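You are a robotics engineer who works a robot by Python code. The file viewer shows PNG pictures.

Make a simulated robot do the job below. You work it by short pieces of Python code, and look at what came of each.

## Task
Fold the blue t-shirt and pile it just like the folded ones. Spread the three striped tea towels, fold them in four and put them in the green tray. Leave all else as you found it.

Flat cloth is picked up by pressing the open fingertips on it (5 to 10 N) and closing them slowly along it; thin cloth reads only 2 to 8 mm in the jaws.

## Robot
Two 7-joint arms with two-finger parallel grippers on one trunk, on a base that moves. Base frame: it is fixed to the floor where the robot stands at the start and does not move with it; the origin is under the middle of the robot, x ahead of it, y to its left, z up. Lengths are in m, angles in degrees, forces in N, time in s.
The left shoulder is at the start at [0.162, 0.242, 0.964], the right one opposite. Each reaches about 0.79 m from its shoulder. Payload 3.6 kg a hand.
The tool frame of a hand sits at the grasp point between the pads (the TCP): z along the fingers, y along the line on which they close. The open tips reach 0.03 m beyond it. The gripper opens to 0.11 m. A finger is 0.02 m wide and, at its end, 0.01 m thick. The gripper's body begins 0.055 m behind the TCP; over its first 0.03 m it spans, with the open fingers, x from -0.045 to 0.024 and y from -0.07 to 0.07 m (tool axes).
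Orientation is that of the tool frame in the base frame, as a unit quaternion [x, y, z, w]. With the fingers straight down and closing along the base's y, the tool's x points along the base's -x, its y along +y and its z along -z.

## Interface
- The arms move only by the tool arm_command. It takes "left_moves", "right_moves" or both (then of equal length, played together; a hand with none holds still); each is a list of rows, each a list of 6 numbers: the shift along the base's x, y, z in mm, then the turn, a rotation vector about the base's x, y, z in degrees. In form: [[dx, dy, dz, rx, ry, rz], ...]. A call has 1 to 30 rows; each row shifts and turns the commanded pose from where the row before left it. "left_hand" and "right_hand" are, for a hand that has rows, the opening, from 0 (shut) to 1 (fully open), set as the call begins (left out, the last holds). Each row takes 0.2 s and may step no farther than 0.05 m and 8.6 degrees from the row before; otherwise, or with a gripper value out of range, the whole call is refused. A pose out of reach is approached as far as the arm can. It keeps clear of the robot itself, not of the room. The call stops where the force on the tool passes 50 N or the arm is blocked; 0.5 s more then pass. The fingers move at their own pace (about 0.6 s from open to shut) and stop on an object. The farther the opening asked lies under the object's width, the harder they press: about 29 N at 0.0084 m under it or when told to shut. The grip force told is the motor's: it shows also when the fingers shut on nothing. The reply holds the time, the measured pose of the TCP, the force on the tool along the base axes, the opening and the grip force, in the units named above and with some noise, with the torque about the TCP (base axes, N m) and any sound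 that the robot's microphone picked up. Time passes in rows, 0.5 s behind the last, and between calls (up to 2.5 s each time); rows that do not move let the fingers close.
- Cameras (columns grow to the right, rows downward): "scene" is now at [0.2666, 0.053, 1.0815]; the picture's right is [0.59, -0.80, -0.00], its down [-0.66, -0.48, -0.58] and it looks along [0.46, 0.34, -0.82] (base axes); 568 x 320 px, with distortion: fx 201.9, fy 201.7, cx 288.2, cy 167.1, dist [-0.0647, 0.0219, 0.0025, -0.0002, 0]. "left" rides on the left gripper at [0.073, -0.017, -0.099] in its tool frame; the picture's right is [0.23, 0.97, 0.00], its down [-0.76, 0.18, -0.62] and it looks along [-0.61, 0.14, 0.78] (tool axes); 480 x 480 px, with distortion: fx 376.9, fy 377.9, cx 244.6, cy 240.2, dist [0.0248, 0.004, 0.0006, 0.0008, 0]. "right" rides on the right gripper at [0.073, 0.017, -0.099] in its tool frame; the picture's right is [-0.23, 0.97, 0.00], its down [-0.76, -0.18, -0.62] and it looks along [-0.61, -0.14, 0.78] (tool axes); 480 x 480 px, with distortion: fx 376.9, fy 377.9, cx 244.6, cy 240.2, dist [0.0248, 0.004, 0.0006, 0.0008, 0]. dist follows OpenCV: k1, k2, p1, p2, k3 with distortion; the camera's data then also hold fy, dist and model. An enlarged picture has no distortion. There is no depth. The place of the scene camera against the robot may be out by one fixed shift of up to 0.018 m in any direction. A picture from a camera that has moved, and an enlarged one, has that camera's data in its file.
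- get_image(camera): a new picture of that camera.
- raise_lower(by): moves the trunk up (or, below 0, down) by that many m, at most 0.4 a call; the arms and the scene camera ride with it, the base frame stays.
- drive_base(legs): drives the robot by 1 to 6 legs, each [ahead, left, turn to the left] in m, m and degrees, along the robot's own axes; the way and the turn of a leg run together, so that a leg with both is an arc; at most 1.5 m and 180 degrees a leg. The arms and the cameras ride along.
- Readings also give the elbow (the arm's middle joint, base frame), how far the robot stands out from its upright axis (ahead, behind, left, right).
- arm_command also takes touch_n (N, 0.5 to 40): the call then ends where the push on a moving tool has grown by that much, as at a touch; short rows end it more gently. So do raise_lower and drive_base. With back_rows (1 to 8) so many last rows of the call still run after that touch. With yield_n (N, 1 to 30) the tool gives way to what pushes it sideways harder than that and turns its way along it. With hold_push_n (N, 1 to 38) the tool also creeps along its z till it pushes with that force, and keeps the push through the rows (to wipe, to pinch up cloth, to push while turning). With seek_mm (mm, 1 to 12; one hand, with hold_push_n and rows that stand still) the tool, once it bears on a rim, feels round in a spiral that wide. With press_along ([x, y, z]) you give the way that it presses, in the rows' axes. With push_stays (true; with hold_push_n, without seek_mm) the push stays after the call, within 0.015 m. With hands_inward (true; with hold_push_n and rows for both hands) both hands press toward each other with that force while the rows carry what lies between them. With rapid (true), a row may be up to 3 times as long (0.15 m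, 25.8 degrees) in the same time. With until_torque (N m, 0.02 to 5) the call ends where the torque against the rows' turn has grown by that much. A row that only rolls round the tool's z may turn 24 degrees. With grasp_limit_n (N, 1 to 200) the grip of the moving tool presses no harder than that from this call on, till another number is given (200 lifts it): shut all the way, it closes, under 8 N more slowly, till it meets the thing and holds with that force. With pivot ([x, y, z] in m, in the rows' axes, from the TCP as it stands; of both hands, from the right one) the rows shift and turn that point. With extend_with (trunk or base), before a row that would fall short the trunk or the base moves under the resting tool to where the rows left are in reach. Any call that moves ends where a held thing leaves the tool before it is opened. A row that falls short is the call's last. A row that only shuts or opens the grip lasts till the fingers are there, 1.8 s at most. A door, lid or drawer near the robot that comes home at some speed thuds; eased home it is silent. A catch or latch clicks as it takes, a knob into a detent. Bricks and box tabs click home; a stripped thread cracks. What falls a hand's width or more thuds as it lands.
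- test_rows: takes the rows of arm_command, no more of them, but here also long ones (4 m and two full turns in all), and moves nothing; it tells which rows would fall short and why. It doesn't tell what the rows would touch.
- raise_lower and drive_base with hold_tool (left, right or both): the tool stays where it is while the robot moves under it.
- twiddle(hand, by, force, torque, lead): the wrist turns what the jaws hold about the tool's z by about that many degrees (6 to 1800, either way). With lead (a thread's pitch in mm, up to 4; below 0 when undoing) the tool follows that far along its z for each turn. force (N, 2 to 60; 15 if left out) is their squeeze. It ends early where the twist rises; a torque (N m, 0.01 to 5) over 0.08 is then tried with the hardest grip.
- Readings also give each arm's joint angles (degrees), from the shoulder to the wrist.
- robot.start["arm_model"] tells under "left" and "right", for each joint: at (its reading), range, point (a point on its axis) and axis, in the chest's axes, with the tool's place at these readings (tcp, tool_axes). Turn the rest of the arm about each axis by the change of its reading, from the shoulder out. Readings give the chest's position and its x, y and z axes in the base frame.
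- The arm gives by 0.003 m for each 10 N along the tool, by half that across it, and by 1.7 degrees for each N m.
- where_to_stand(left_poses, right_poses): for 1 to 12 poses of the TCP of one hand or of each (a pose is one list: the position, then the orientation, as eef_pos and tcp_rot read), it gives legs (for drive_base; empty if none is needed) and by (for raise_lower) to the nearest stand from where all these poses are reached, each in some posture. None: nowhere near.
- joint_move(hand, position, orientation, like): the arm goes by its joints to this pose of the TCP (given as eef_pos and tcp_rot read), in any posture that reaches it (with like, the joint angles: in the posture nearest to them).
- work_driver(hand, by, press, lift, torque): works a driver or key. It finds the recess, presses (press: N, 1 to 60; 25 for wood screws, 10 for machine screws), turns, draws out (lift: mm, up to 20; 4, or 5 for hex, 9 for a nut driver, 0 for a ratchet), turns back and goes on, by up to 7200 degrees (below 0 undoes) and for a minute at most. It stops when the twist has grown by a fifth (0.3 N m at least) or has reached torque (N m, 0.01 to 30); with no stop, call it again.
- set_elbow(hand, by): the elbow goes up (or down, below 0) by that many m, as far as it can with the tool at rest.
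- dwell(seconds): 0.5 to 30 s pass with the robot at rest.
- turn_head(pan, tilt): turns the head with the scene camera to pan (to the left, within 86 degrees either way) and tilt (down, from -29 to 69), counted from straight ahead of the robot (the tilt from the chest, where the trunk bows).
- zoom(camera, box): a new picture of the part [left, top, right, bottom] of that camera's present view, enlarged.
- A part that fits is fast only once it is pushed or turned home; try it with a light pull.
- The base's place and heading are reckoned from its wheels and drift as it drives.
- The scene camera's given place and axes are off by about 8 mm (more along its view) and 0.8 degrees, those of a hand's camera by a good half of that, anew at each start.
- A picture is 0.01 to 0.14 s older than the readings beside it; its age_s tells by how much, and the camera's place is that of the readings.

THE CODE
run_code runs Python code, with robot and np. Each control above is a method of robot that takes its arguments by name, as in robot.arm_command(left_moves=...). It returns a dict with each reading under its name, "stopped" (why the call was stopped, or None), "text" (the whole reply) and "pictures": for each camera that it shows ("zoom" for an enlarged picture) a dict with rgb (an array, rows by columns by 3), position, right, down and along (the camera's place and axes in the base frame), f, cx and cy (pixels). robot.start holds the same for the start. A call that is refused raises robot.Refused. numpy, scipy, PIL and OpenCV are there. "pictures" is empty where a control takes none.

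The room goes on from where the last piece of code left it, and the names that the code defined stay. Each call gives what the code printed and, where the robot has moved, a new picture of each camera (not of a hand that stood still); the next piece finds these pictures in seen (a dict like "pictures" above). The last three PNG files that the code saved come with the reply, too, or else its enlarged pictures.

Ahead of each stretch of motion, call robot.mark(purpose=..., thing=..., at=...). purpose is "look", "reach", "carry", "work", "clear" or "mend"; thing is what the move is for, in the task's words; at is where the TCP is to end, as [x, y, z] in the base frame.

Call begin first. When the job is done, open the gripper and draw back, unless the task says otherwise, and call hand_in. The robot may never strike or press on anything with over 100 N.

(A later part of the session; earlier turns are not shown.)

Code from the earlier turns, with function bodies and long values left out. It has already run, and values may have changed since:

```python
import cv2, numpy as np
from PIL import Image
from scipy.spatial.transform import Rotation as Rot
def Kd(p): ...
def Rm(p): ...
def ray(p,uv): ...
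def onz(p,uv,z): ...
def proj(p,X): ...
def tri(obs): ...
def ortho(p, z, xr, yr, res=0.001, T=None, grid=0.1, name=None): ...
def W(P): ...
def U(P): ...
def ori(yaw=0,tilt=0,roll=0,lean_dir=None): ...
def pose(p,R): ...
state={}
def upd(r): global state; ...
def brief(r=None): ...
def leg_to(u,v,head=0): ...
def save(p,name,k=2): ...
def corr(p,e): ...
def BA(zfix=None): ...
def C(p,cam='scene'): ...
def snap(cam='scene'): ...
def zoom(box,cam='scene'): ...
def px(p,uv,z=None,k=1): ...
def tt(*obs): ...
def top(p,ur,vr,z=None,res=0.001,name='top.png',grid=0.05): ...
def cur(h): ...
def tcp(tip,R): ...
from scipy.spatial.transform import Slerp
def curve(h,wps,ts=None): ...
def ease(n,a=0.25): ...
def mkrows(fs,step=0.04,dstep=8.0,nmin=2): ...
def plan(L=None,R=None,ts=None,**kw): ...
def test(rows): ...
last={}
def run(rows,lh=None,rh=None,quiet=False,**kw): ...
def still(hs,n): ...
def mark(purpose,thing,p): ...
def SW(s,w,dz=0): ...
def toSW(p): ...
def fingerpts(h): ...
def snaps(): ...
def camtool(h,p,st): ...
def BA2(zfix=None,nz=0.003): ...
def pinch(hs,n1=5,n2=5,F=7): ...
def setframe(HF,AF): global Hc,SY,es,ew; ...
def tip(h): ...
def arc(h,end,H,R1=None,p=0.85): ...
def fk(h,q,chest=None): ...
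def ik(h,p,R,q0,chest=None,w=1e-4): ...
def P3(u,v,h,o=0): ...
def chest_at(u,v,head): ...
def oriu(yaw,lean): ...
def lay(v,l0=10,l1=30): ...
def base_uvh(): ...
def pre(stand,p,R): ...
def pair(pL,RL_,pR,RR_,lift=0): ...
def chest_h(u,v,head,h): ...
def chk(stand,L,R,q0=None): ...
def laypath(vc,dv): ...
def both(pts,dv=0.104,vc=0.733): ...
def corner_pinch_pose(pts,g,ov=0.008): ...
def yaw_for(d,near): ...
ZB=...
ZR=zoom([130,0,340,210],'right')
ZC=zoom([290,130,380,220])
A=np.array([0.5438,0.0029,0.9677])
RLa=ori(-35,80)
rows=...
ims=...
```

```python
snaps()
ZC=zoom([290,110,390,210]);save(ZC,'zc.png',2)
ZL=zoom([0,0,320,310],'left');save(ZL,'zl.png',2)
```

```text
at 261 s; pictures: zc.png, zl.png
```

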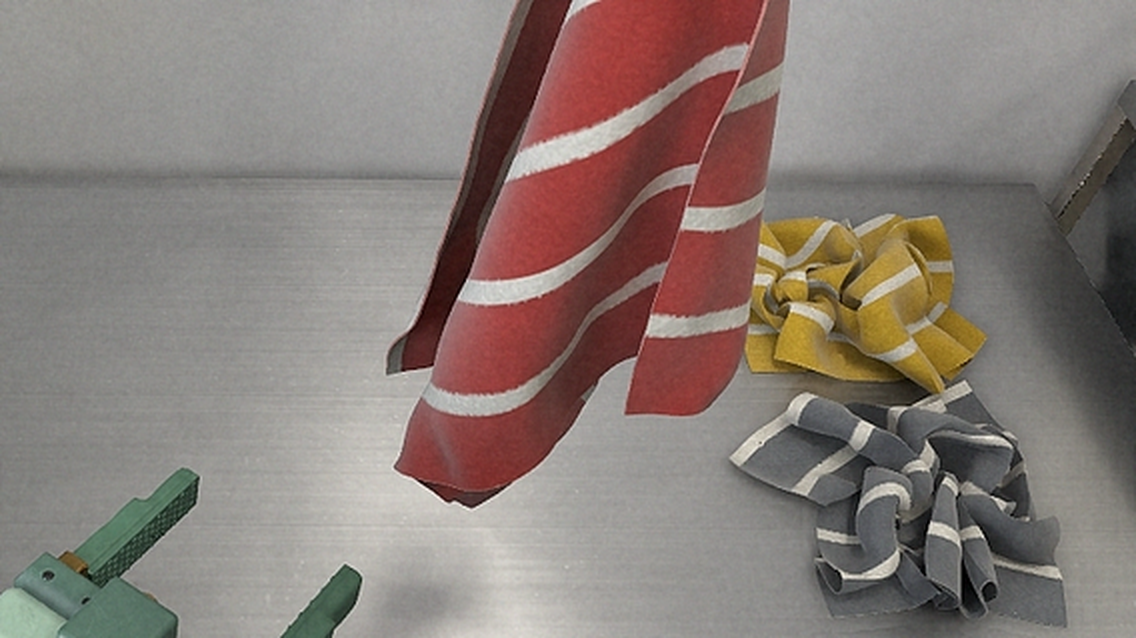

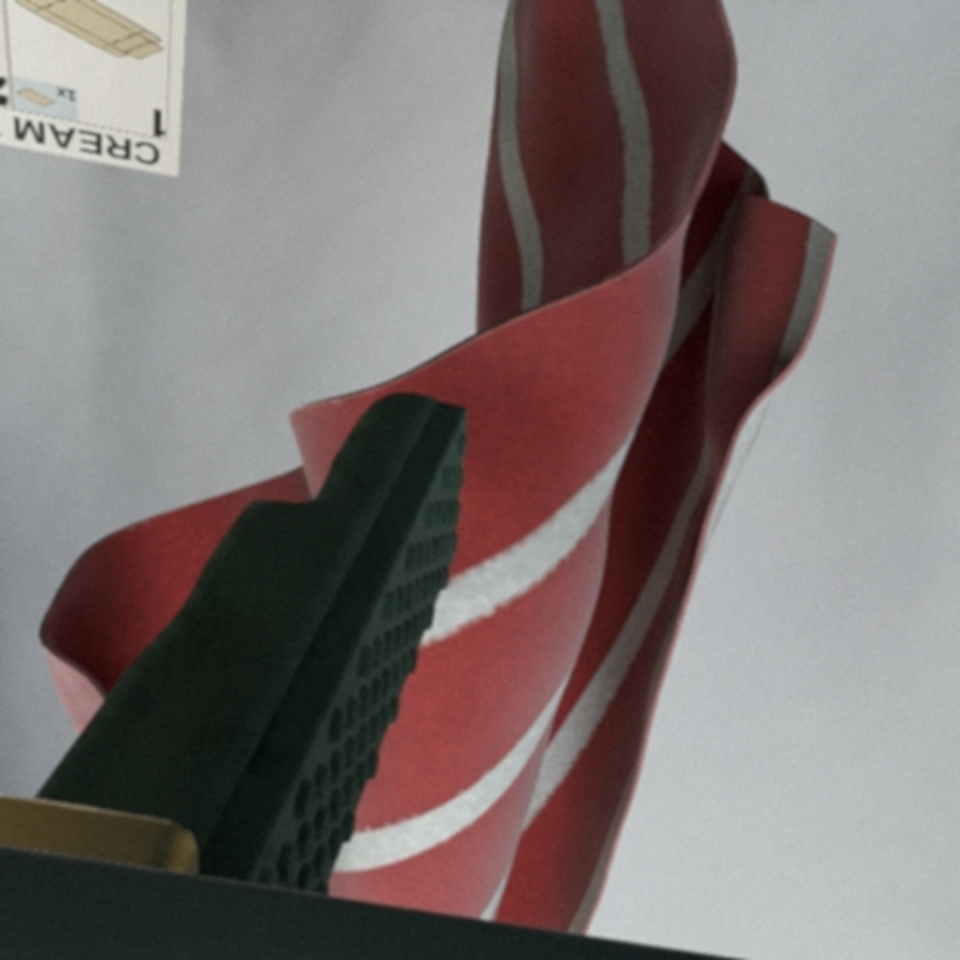

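```python
import inspect
print(brief())
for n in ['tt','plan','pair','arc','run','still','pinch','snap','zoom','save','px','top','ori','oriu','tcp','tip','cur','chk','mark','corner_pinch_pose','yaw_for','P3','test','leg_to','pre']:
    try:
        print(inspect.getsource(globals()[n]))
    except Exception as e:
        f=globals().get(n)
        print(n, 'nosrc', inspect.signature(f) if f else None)
print(tt((ZL,(836,237),2),(ZC,(386,374),2)))
print(tt((ZL,(765,197),2),(ZC,(432,368),2)))
print(tt((ZL,(795,360),2),(ZC,(412,330),2)))
print(tt((ZL,(290,415),2),(ZC,(626,413),2)))
print(tt((ZL,(290,415),2),(ZC,(395,467),2)))
save(ZL,'ZL.png',2); save(ZC,'ZC.png',2)
```

```text
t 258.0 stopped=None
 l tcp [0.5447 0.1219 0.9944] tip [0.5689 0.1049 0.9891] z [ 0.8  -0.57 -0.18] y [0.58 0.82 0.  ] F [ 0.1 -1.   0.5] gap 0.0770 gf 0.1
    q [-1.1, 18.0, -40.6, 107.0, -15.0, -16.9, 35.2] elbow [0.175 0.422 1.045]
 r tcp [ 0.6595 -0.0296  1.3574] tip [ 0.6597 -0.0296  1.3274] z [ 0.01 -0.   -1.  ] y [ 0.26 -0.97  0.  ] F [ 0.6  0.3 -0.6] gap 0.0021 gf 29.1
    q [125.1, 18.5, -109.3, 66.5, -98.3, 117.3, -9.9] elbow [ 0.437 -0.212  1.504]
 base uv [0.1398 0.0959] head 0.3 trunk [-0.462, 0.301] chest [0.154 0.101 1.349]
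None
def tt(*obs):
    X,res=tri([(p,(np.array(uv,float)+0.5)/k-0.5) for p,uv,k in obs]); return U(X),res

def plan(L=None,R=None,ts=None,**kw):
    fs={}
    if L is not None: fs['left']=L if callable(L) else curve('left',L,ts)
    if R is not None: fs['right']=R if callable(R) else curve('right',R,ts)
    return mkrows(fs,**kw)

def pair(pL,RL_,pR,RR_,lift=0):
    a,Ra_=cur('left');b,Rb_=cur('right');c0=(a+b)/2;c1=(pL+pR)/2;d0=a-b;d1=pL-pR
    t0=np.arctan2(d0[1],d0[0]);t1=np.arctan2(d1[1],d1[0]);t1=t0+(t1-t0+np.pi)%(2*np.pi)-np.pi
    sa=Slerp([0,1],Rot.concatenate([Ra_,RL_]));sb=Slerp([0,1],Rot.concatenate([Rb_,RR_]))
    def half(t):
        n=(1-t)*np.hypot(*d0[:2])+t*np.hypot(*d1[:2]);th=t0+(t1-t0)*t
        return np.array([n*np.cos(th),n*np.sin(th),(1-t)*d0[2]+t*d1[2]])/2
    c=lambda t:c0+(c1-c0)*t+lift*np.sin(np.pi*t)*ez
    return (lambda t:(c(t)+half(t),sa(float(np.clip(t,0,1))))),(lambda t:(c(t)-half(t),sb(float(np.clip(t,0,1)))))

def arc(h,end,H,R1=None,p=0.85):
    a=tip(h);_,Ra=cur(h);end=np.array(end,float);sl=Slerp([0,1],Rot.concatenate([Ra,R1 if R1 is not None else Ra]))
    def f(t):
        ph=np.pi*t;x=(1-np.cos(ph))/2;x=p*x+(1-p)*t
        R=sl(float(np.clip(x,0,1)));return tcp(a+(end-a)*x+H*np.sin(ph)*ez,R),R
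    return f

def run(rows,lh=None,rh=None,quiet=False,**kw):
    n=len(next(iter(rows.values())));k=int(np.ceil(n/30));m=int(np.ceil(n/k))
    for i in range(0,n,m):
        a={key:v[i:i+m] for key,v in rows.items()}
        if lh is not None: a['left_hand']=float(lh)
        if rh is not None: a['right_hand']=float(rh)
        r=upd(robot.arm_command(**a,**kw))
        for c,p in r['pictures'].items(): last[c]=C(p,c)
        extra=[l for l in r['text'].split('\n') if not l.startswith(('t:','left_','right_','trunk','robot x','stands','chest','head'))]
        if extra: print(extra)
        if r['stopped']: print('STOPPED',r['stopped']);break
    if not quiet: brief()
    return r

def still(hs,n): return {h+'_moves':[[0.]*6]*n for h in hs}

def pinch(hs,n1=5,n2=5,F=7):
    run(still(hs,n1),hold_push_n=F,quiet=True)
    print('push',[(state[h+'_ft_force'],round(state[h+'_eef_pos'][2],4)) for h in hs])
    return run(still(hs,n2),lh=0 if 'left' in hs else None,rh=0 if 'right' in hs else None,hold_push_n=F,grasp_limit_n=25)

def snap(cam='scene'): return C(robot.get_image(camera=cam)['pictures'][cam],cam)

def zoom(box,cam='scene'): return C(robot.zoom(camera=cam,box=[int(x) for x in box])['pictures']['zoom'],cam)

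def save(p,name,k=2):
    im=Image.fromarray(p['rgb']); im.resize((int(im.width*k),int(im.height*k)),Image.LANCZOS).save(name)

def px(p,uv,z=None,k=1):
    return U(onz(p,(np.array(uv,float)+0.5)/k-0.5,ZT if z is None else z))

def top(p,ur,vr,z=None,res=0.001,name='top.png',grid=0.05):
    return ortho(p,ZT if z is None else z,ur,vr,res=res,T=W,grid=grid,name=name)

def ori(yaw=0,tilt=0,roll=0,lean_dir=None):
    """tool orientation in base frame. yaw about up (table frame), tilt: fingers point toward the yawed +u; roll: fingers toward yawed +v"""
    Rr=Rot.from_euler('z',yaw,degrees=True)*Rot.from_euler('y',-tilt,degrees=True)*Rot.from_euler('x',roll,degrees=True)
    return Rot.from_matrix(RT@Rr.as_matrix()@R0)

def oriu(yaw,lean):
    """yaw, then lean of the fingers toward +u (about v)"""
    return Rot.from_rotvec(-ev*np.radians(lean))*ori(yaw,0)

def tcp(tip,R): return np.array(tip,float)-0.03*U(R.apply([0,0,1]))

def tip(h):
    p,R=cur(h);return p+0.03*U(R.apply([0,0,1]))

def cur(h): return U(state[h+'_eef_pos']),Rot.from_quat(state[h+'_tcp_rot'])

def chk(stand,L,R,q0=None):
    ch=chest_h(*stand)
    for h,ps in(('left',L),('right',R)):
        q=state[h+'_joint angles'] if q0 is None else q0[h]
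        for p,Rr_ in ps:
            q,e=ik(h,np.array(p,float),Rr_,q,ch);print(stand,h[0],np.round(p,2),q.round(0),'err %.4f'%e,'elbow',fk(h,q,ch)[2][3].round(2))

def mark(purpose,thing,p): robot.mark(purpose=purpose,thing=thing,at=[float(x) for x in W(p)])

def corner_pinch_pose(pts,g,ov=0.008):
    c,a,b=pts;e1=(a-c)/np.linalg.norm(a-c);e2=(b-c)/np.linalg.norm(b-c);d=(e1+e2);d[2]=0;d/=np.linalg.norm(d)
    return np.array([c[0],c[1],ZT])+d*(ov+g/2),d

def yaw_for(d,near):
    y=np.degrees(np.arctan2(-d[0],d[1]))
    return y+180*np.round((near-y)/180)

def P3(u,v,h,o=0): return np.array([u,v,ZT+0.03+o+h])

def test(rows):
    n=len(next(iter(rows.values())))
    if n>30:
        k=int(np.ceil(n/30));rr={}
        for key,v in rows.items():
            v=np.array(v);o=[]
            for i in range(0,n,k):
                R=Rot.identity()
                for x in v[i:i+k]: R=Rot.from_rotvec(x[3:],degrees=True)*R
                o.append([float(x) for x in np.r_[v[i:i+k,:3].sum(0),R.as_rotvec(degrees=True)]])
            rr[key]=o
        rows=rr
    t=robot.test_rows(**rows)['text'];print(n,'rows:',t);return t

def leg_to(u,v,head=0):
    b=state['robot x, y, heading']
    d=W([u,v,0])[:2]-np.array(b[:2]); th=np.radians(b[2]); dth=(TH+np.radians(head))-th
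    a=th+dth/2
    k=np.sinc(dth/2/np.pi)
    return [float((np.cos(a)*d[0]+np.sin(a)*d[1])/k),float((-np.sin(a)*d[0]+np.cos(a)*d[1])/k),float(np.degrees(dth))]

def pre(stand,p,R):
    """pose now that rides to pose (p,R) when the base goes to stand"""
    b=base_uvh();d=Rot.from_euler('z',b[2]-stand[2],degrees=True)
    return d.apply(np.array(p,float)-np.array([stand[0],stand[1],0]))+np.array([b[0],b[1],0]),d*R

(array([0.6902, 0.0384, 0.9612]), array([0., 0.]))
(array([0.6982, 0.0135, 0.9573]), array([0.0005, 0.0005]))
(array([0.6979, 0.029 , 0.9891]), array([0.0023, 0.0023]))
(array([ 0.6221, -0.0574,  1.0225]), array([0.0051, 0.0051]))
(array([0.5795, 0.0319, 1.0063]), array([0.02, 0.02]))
at 261 s; pictures: ZL.png, ZC.png
```

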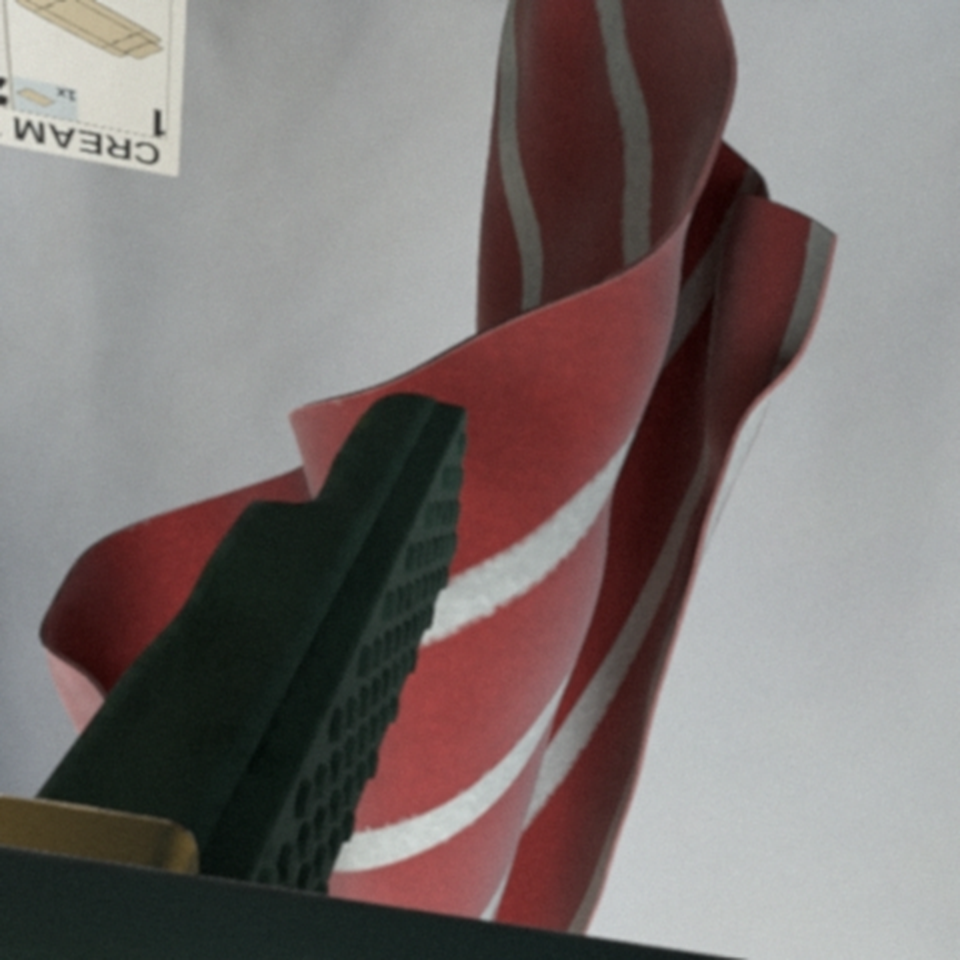

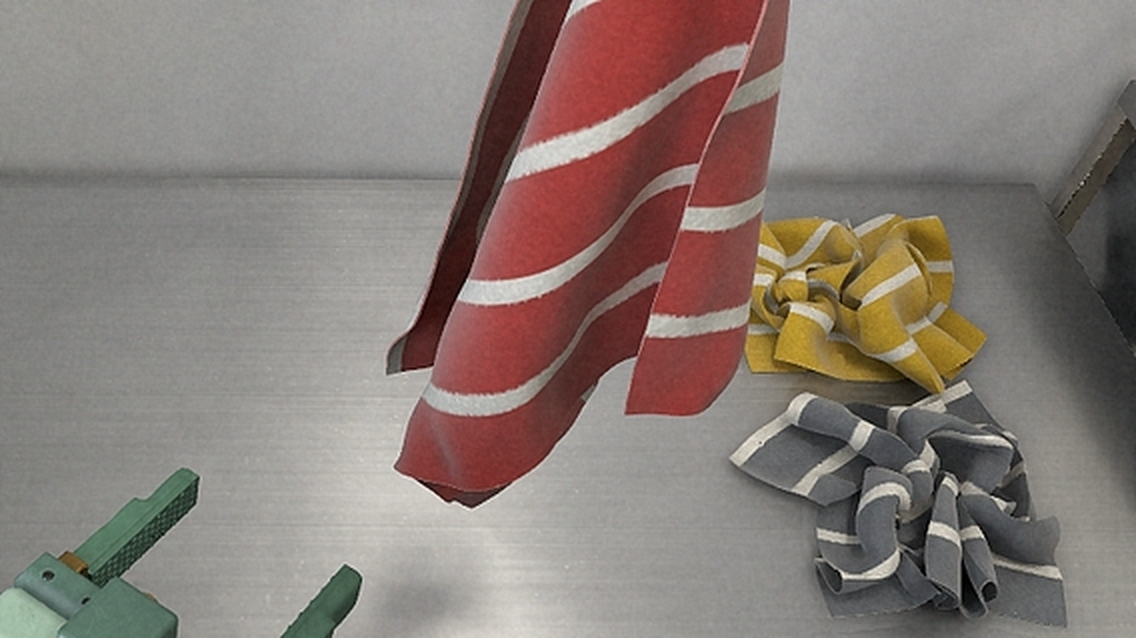

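```python
snaps()
save(last['left'],'l.png',2); save(last['scene'],'s.png',2); save(last['right'],'r.png',2)
print(last['left'].keys())
for c in last: print(c,U(last[c]['position']).round(3))
```

```text
dict_keys(['position', 'right', 'down', 'along', 'f', 'cx', 'cy', 'fy', 'dist', 'model', 'age_s', 'rgb', 'cam'])
scene [0.263 0.11  1.474]
left [0.45  0.162 0.949]
right [ 0.734 -0.032  1.458]
at 263 s; pictures: l.png, s.png, r.png
```

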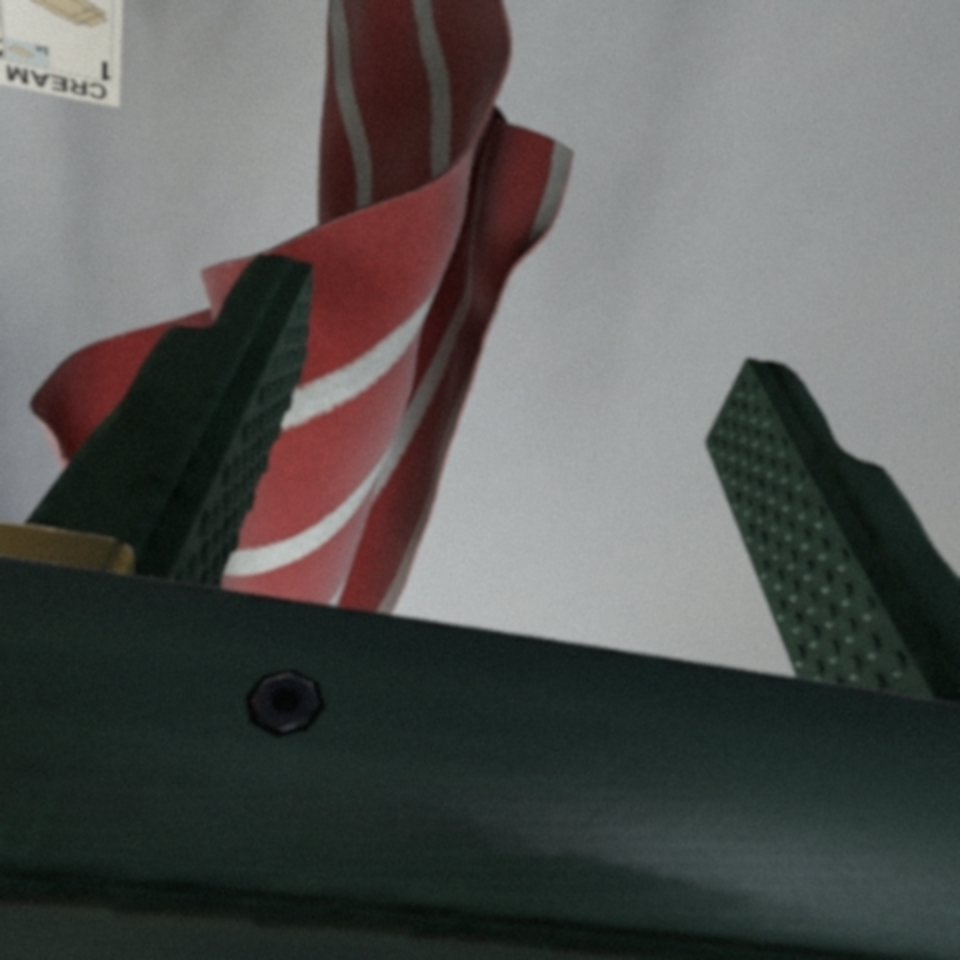

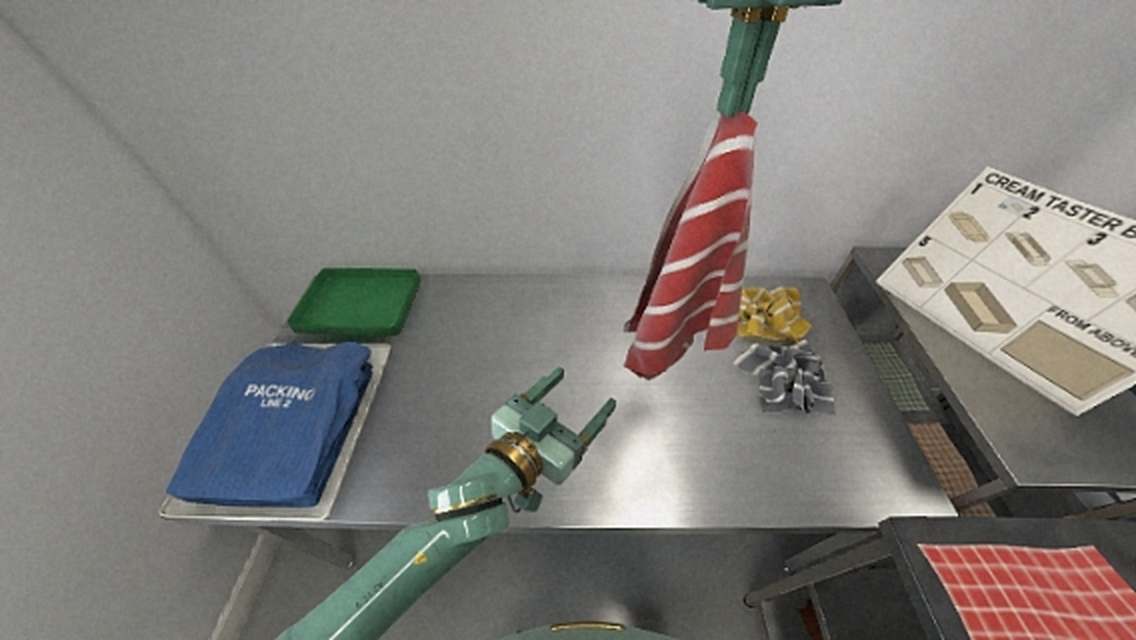

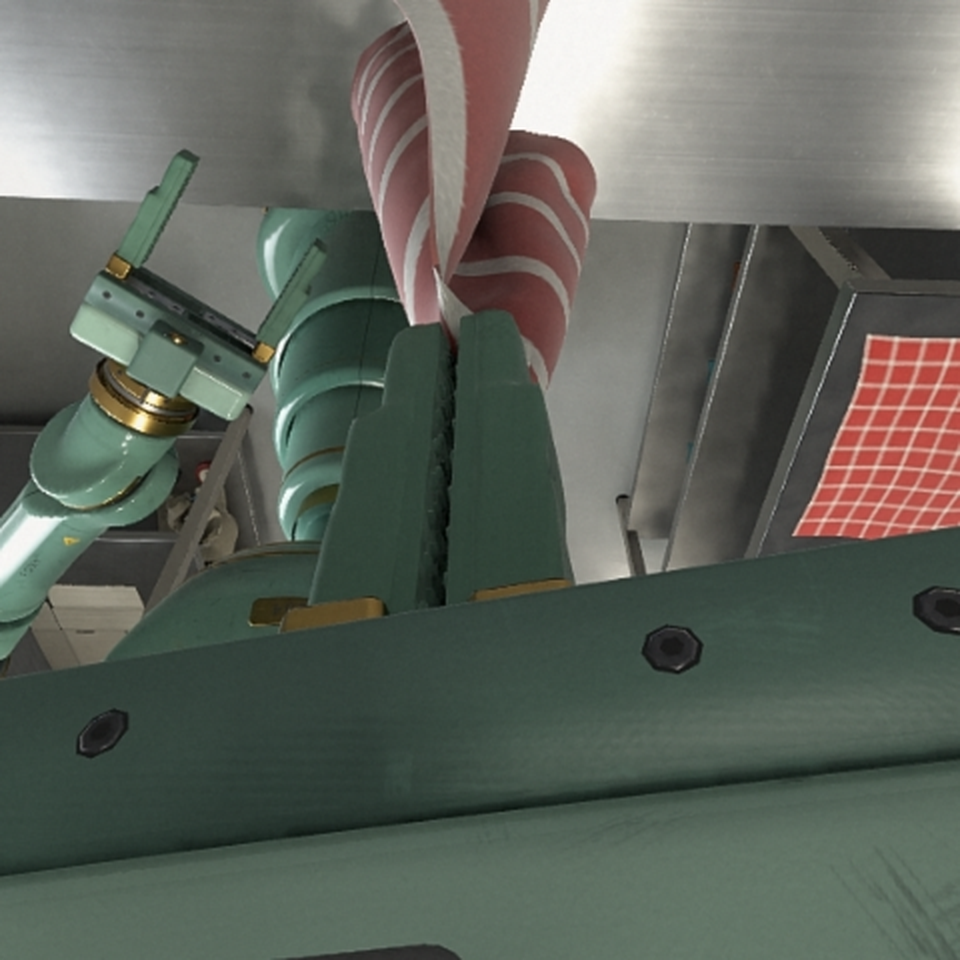

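```python
ZL=zoom([80,0,340,260],'left'); ZC=zoom([290,140,390,196],'scene')
save(ZL,'ZL.png',2); save(ZC,'ZC.png',2)
print(ZL['rgb'].shape,ZC['rgb'].shape)
```

```text
(480, 480, 3) (319, 568, 3)
at 263 s; pictures: ZL.png, ZC.png
```

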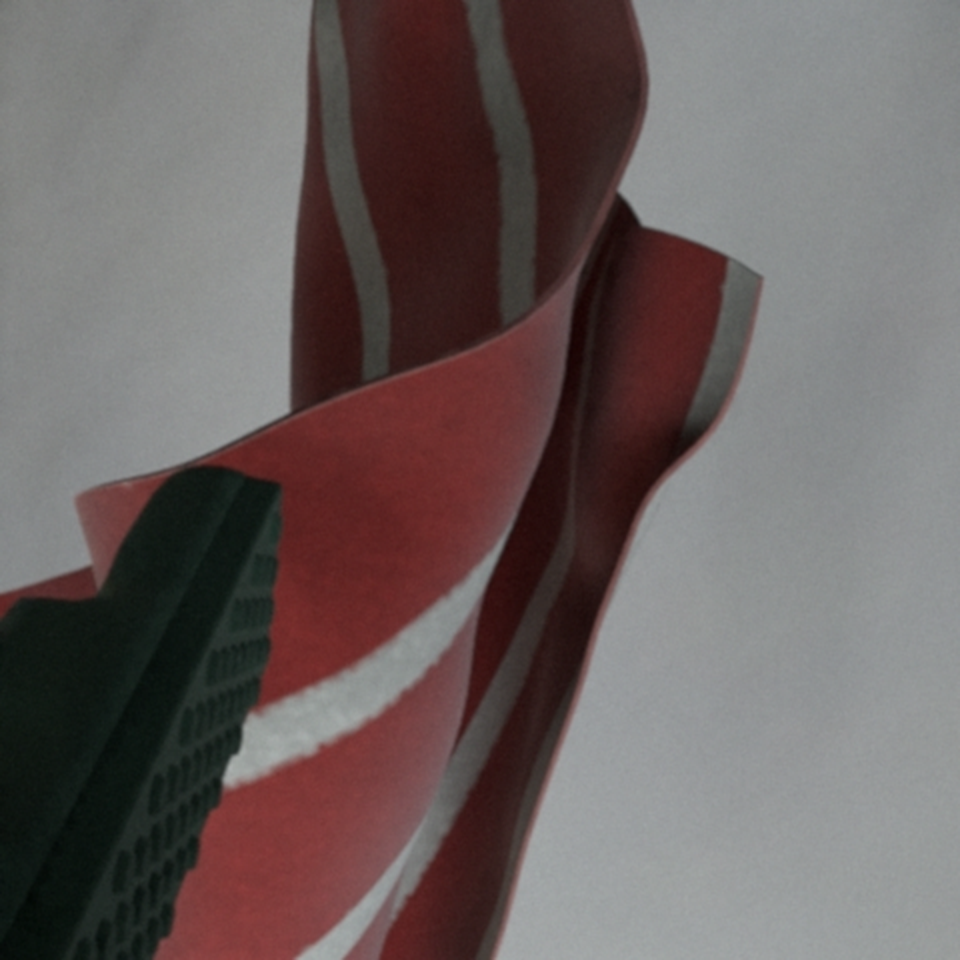

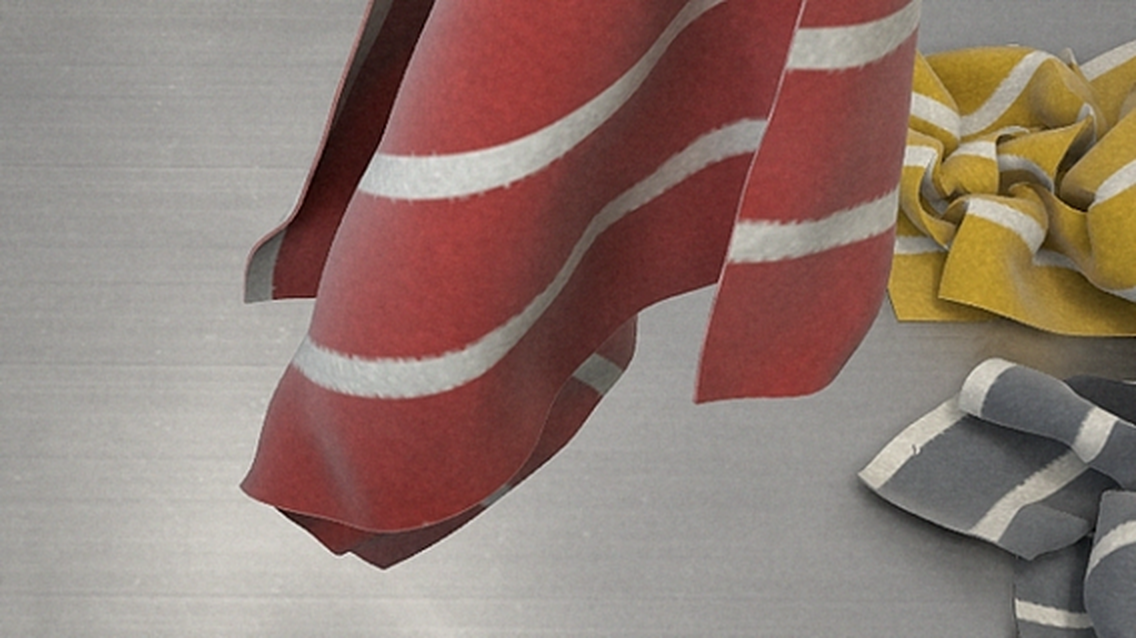

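```python
for n,a,b in [('A',(762,278),(245,302)),('stripe',(728,260),(272,299)),('edge',(715,430),(253,246)),('edge2',(650,495),(297,213)),('front',(578,265),(240,487)),('front b',(548,300),(240,487)),('front stripe',(500,560),(297,350)),('D',(76,497),(696,402)),('sheet',(650,226),(318,297))]:
    X,res=tt((ZL,a,2),(ZC,b,2)); print(n,X.round(4),res.round(4))
print(tip('right'))
```

```text
A [0.6996 0.0385 0.9608] [0.0007 0.0007]
stripe [0.7018 0.03   0.9596] [0.0005 0.0005]
edge [0.6971 0.0384 0.9884] [0.0003 0.0003]
edge2 [0.6963 0.0278 1.0038] [0.0007 0.0007]
front [0.6307 0.044  0.9622] [0.0004 0.0004]
front b [0.6262 0.044  0.9676] [0.0004 0.0004]
front stripe [0.6414 0.0326 1.0099] [0.0007 0.0007]
D [ 0.6225 -0.0604  1.0228] [0.0087 0.0087]
sheet [0.7025 0.0141 0.958 ] [0.0017 0.0017]
[ 0.6597 -0.0296  1.3274]
at 263 s; pictures: none, as the robot has not moved
```

```python
RLb=ori(-68,80); d=U(RLb.apply([0,0,1])); print(d)
tipA=np.array([0.703,0.011,0.974])
pA=tcp(tipA,RLb)
rows=plan(L=[(pA-0.085*d,RLb),(pA,RLb)],ts=[0.62,1.0],step=0.03)
t=test(rows)
chk((0.14,0.096,0.3,0.377),[(pA-0.085*d,RLb),(pA,RLb)],[])
if 'short' not in t:
    mark('reach','red striped tea towel',pA)
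    run(rows,lh=0.5)
    snaps(); save(last['left'],'l.png',2); ZC=zoom([270,120,400,193],'scene'); save(ZC,'ZC.png',2)
```

```text
[ 0.3689 -0.9131 -0.1736]
10 rows: every row is in reach
(0.14, 0.096, 0.3, 0.377) l [0.66 0.12 0.99] [ 45.  26. -73.  68. -28.  31.  58.] err 0.0000 elbow [0.38 0.45 1.14]
(0.14, 0.096, 0.3, 0.377) l [0.69 0.04 0.98] [ 49.   8. -72.  46. -29.  36.  53.] err 0.0000 elbow [0.41 0.36 1.14]
["left joints allow a turn about the tool's z of: [240.0, -160.0]"]
t 265.1 stopped=None
 l tcp [0.692  0.0384 0.9798] tip [0.7031 0.011  0.9747] z [ 0.37 -0.91 -0.17] y [ 0.93  0.37 -0.01] F [-0.4 -1.4  0.7] gap 0.0551 gf 0.1
    q [54.3, 8.4, -86.6, 45.6, -5.0, 34.6, 42.0] elbow [0.418 0.361 1.156]
 r tcp [ 0.6593 -0.0294  1.3572] tip [ 0.6592 -0.0294  1.3272] z [-0. -0. -1.] y [ 0.26 -0.97  0.  ] F [ 0.6  0.3 -0.5] gap 0.0021 gf 29.2
    q [125.1, 18.3, -109.5, 66.0, -98.2, 117.8, -10.5] elbow [ 0.437 -0.21   1.505]
 base uv [0.1398 0.0959] head 0.3 trunk [-0.462, 0.301] chest [0.154 0.101 1.349]
at 266 s; pictures: scene, left, l.png, ZC.png
```

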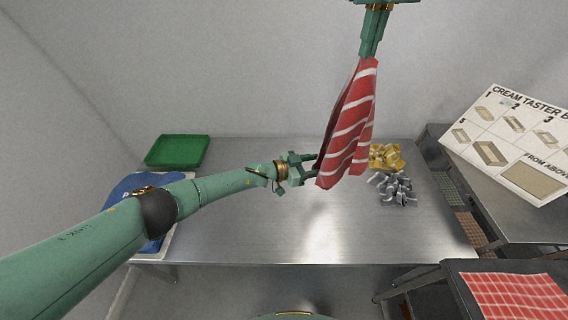

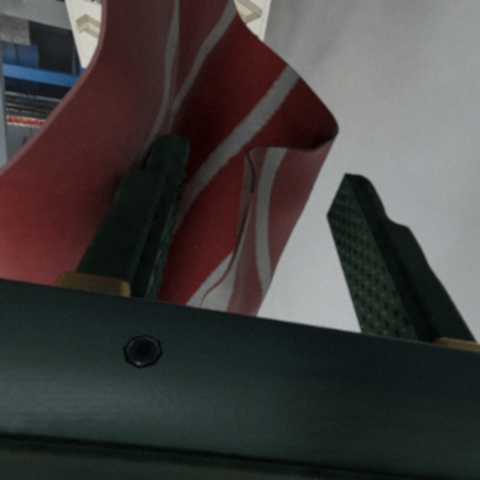

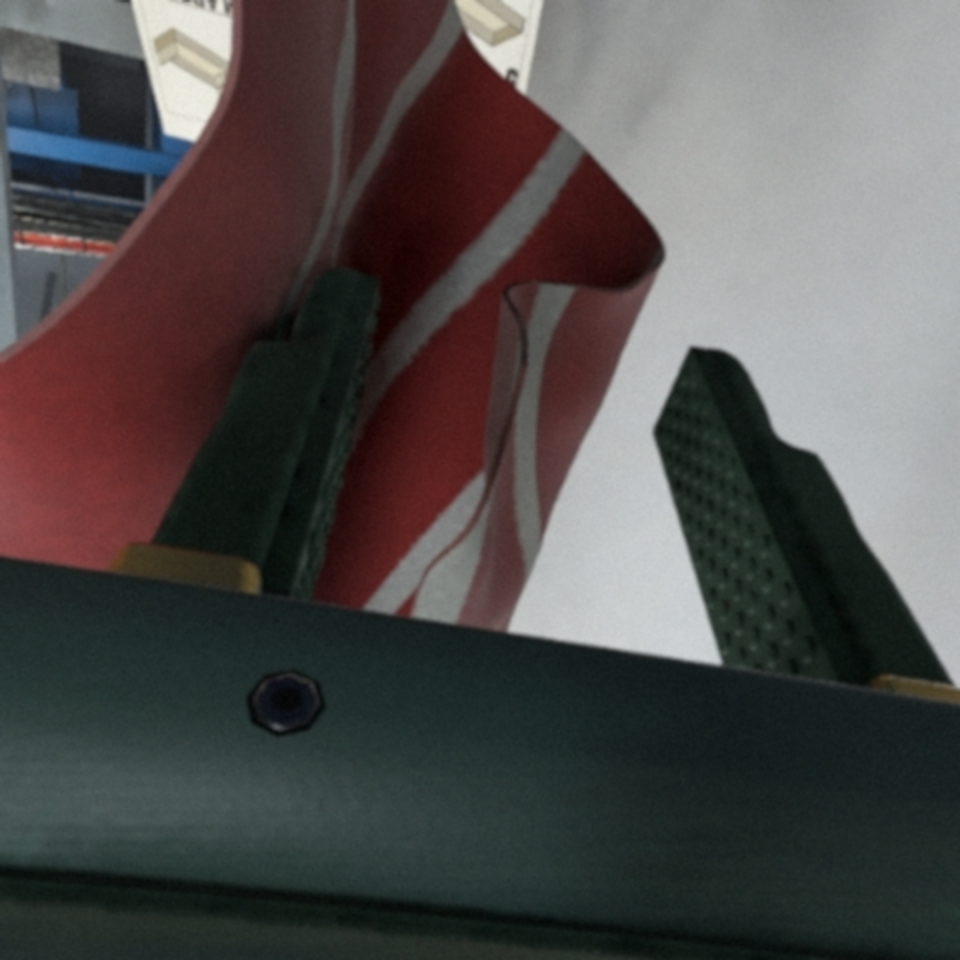

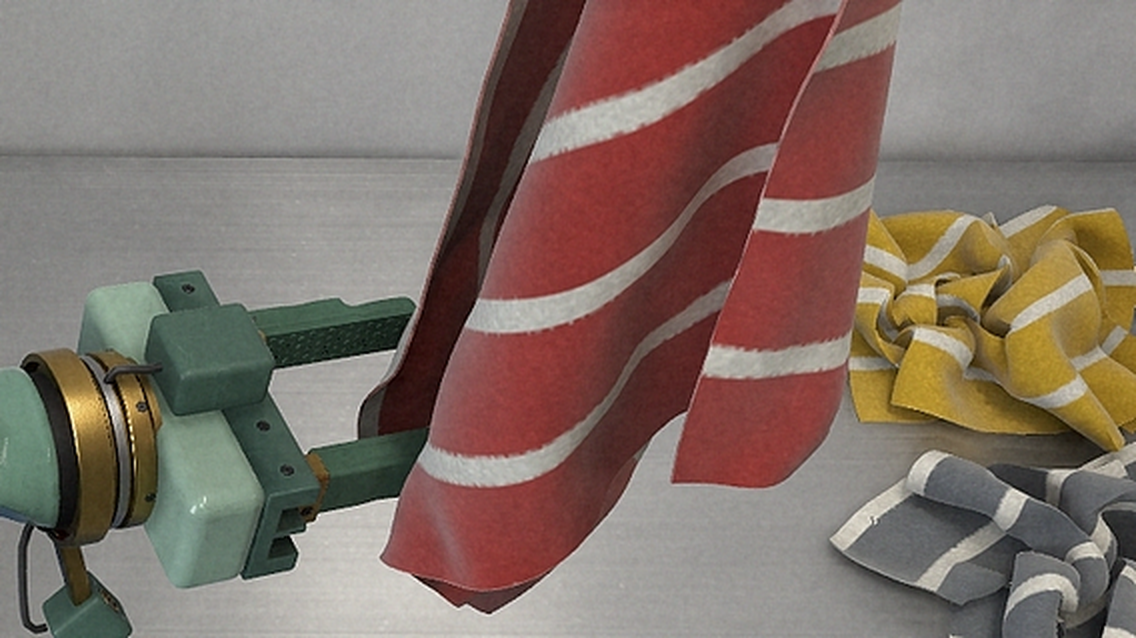

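```python
mark('reach','red striped tea towel',cur('left')[0])
run(still(['left'],4),lh=0,grasp_limit_n=25,quiet=True)
print(state['left_gripper_gap'] if 'left_gripper_gap' in state else [k for k in state])
def stretch(tL,RL_,tR,RR_,bow=0.0):
    a=tip('left');b=tip('right');Ra_=cur('left')[1];Rb_=cur('right')[1]
    d0=a-b;d1=np.array(tL)-np.array(tR);n0,n1=np.linalg.norm(d0),np.linalg.norm(d1)
    rv=np.cross(d0/n0,d1/n1);ang=np.arctan2(np.linalg.norm(rv),d0@d1/n0/n1);rv=rv/np.linalg.norm(rv)*ang
    sa=Slerp([0,1],Rot.concatenate([Ra_,RL_]));sb=Slerp([0,1],Rot.concatenate([Rb_,RR_]))
    cl=lambda t:float(np.clip(t,0,1))
    pr=lambda t:b+(np.array(tR)-b)*t
    fR=lambda t:(tcp(pr(t),sb(cl(t))),sb(cl(t)))
    fL=lambda t:(tcp(pr(t)+Rot.from_rotvec(rv*t).apply(d0/n0)*(n0+(n1-n0)*t-bow*np.sin(np.pi*t)),sa(cl(t))),sa(cl(t)))
    return fL,fR
print(np.linalg.norm(tip('left')-tip('right')))
Rl=oriu(-90,20)
fL,fR=stretch((0.72,0.30,1.30),Rl,(0.72,-0.045,1.30),Rl,bow=0.015)
rows=plan(L=fL,R=fR,step=0.04)
t=test(rows)
chk((0.14,0.096,0.3,0.377),[fL(x) for x in (0.33,0.66,1)],[fR(x) for x in (0.33,0.66,1)])
brief()
```

```text
["left joints allow a turn about the tool's z of: [240.0, -160.0]"]
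['stopped', 'text', 't', 'left_eef_pos', 'left_tcp_rot', 'left_ft_force', 'left_ft_torque', 'left_finger_gap', 'left_finger_force', 'left_joint angles', 'left_elbow', 'right_eef_pos', 'right_tcp_rot', 'right_ft_force', 'right_ft_torque', 'right_finger_gap', 'right_finger_force', 'right_joint angles', 'right_elbow', 'trunk travel left (down, up)', 'robot x, y, heading', 'stands out', 'chest position', 'chest axes', 'head pan, tilt', "left joints allow a turn about the tool's z of", "right joints allow a turn about the tool's z of", 'left_mean force', 'right_mean force', 'right_still pressing with']
0.35766394328161843
15 rows: every row is in reach
(0.14, 0.096, 0.3, 0.377) l [0.7  0.18 1.05] [  91.   30. -124.   79.   -1.   17.   67.] err 0.0000 elbow [0.45 0.48 1.32]
(0.14, 0.096, 0.3, 0.377) l [0.71 0.27 1.18] [ 125.   28. -147.   88.  -39.   30.  106.] err 0.0000 elbow [0.42 0.47 1.48]
(0.14, 0.096, 0.3, 0.377) l [0.71 0.3  1.33] [ 142.   18. -147.   79.  -64.   67.  104.] err 0.0000 elbow [0.39 0.42 1.56]
(0.14, 0.096, 0.3, 0.377) r [ 0.68 -0.03  1.35] [ 125.   17. -110.   68. -101.  111.  -30.] err 0.0000 elbow [ 0.44 -0.21  1.5 ]
(0.14, 0.096, 0.3, 0.377) r [ 0.69 -0.04  1.34] [ 124.   20. -110.   73. -103.  103.  -48.] err 0.0000 elbow [ 0.44 -0.22  1.5 ]
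(0.14, 0.096, 0.3, 0.377) r [ 0.71 -0.04  1.33] [ 123.   24. -109.   77. -105.   93.  -67.] err 0.0000 elbow [ 0.44 -0.25  1.49]
t 267.9 stopped=None
 l tcp [0.6915 0.0383 0.9795] tip [0.7026 0.0109 0.9744] z [ 0.37 -0.91 -0.17] y [ 0.93  0.38 -0.  ] F [-0.5 -1.5  0.5] gap 0.0018 gf 29.4
    q [54.2, 8.5, -86.4, 45.9, -5.0, 34.3, 41.8] elbow [0.419 0.362 1.156]
 r tcp [ 0.6593 -0.0294  1.3571] tip [ 0.6592 -0.0294  1.3271] z [-0. -0. -1.] y [ 0.26 -0.97  0.  ] F [ 0.5  0.4 -0.4] gap 0.0021 gf 28.9
    q [125.1, 18.3, -109.5, 66.0, -98.2, 117.8, -10.5] elbow [ 0.438 -0.21   1.504]
 base uv [0.1398 0.0959] head 0.3 trunk [-0.462, 0.301] chest [0.154 0.101 1.349]
at 268 s; pictures: scene, left
```

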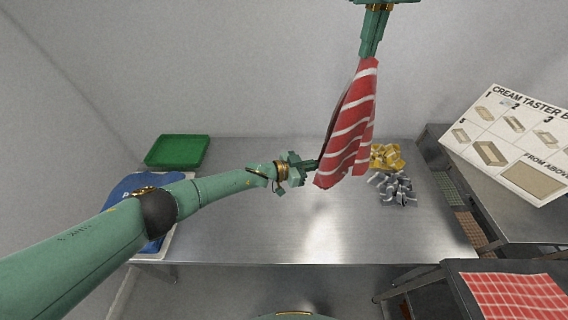

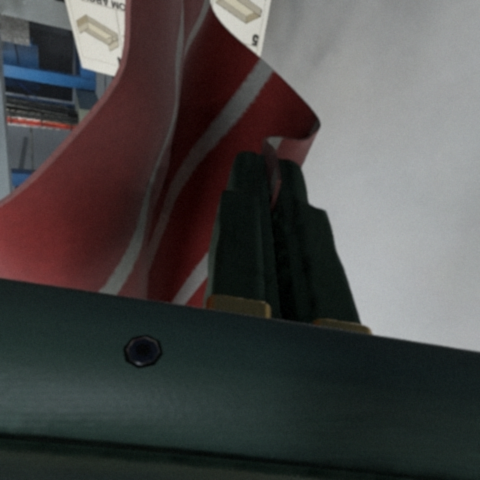

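```python
mark('work','red striped tea towel',fL(1)[0])
run(rows)
snaps(); ZC=zoom([150,0,450,169],'scene'); save(ZC,'ZC.png',2); save(last['scene'],'s.png',2)
```

```text
["left joints allow a turn about the tool's z of: [280.0, -60.0]", "right joints allow a turn about the tool's z of: [260.0, -100.0]"]
t 271.4 stopped=None
 l tcp [0.7103 0.3006 1.3287] tip [0.7207 0.3006 1.3006] z [ 0.35  0.   -0.94] y [0.94 0.   0.35] F [ 0.5 -0.2  0.1] gap 0.0021 gf 29.3
    q [139.1, 20.6, -139.7, 79.0, -72.9, 71.2, 107.3] elbow [0.392 0.437 1.55 ]
 r tcp [ 0.7096 -0.0448  1.3285] tip [ 0.7199 -0.0447  1.3003] z [ 0.34  0.   -0.94] y [ 0.94 -0.    0.34] F [ 0.5  0.6 -0.2] gap 0.0021 gf 28.3
    q [123.0, 24.8, -109.4, 77.8, -105.0, 92.8, -67.3] elbow [ 0.435 -0.245  1.49 ]
 base uv [0.1398 0.0959] head 0.3 trunk [-0.462, 0.301] chest [0.154 0.101 1.349]
at 271 s; pictures: scene, right, left, ZC.png, s.png
```

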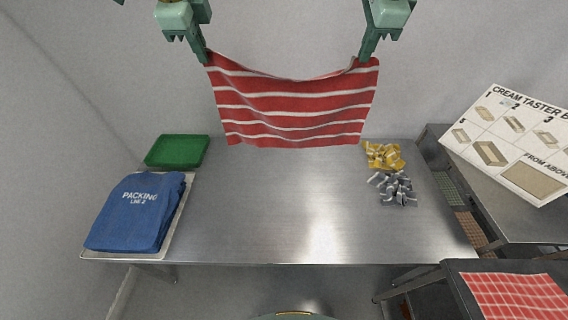

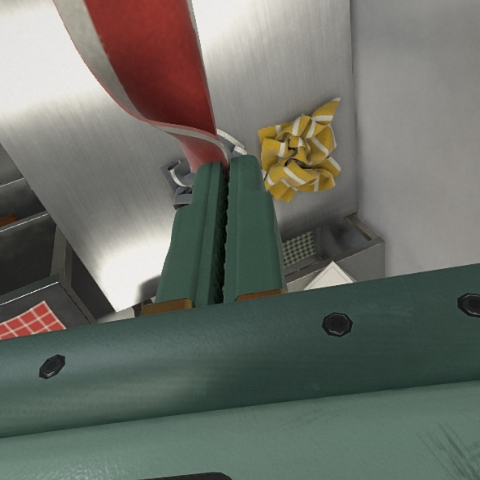

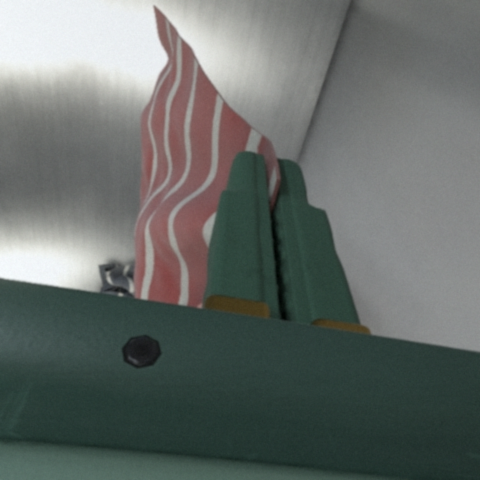

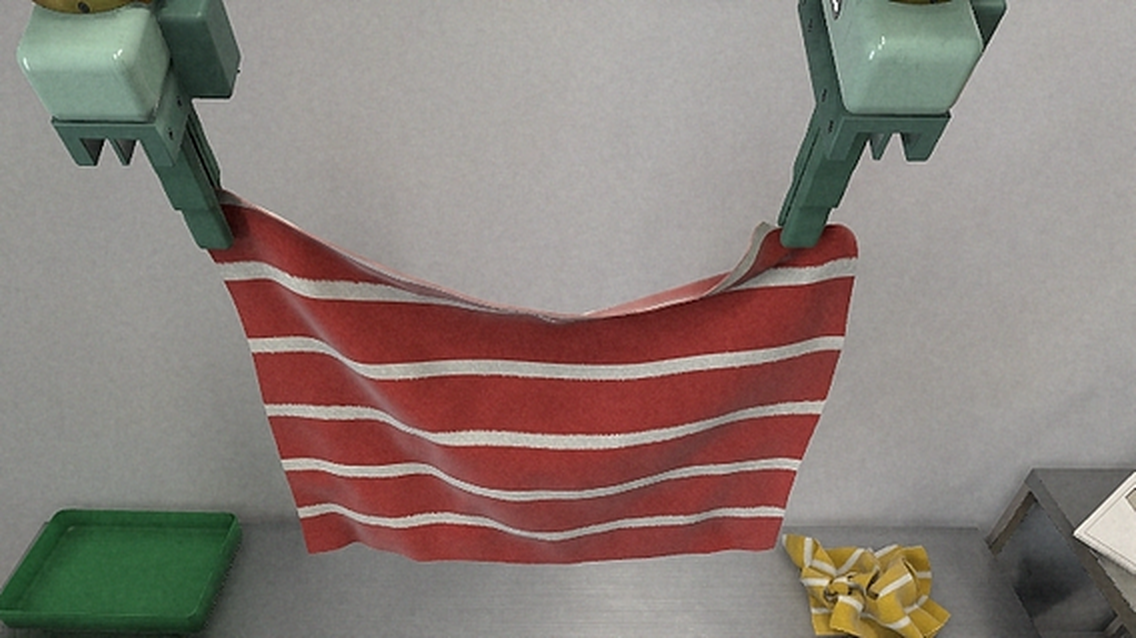

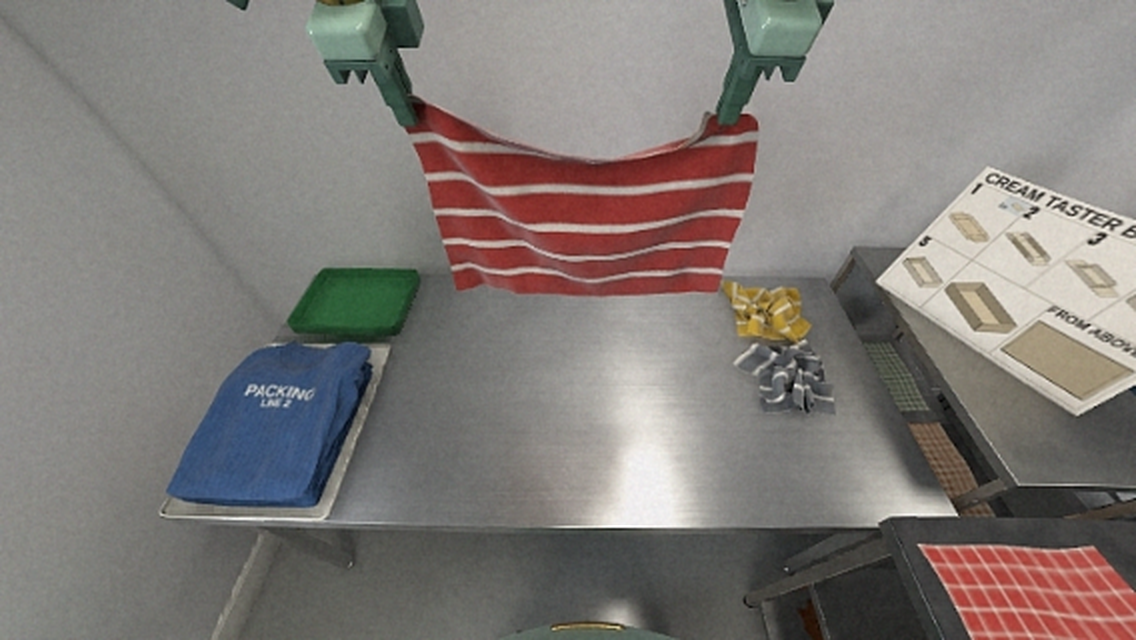

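```python
def onu(p,uv,u,k=2):
    a=px(p,uv,1.0,k);b=px(p,uv,0.5,k);return a+(b-a)*(u-a[0])/(b[0]-a[0])
for n,uv in [('bl',(308,553)),('br',(775,548)),('tl',(218,190)),('tr',(857,230)),('sag',(555,318)),('bm',(555,563)),('Ltip',(214,248)),('Rtip',(803,246)),('s1',(220,270)),('s2',(248,345)),('s3',(266,411)),('s4',(283,465)),('s5',(298,512)),('r1',(856,265)),('r2',(842,343)),('r3',(822,407)),('r4',(800,465)),('r5',(784,513))]:
    print(n,onu(ZC,uv,0.72).round(3))
```

```text
bl [0.72  0.306 1.035]
br [ 0.72  -0.099  1.046]
tl [0.72  0.292 1.322]
tr [ 0.72  -0.08   1.301]
sag [0.72  0.096 1.248]
bm [0.72  0.089 1.026]
Ltip [0.72  0.304 1.29 ]
Rtip [ 0.72  -0.051  1.292]
s1 [0.72  0.305 1.277]
s2 [0.72  0.302 1.228]
s3 [0.72  0.304 1.177]
s4 [0.72  0.304 1.13 ]
s5 [0.72  0.304 1.082]
r1 [ 0.72  -0.086  1.282]
r2 [ 0.72  -0.095  1.231]
r3 [ 0.72  -0.097  1.183]
r4 [ 0.72  -0.096  1.133]
r5 [ 0.72  -0.096  1.085]
at 271 s; pictures: none, as the robot has not moved
```

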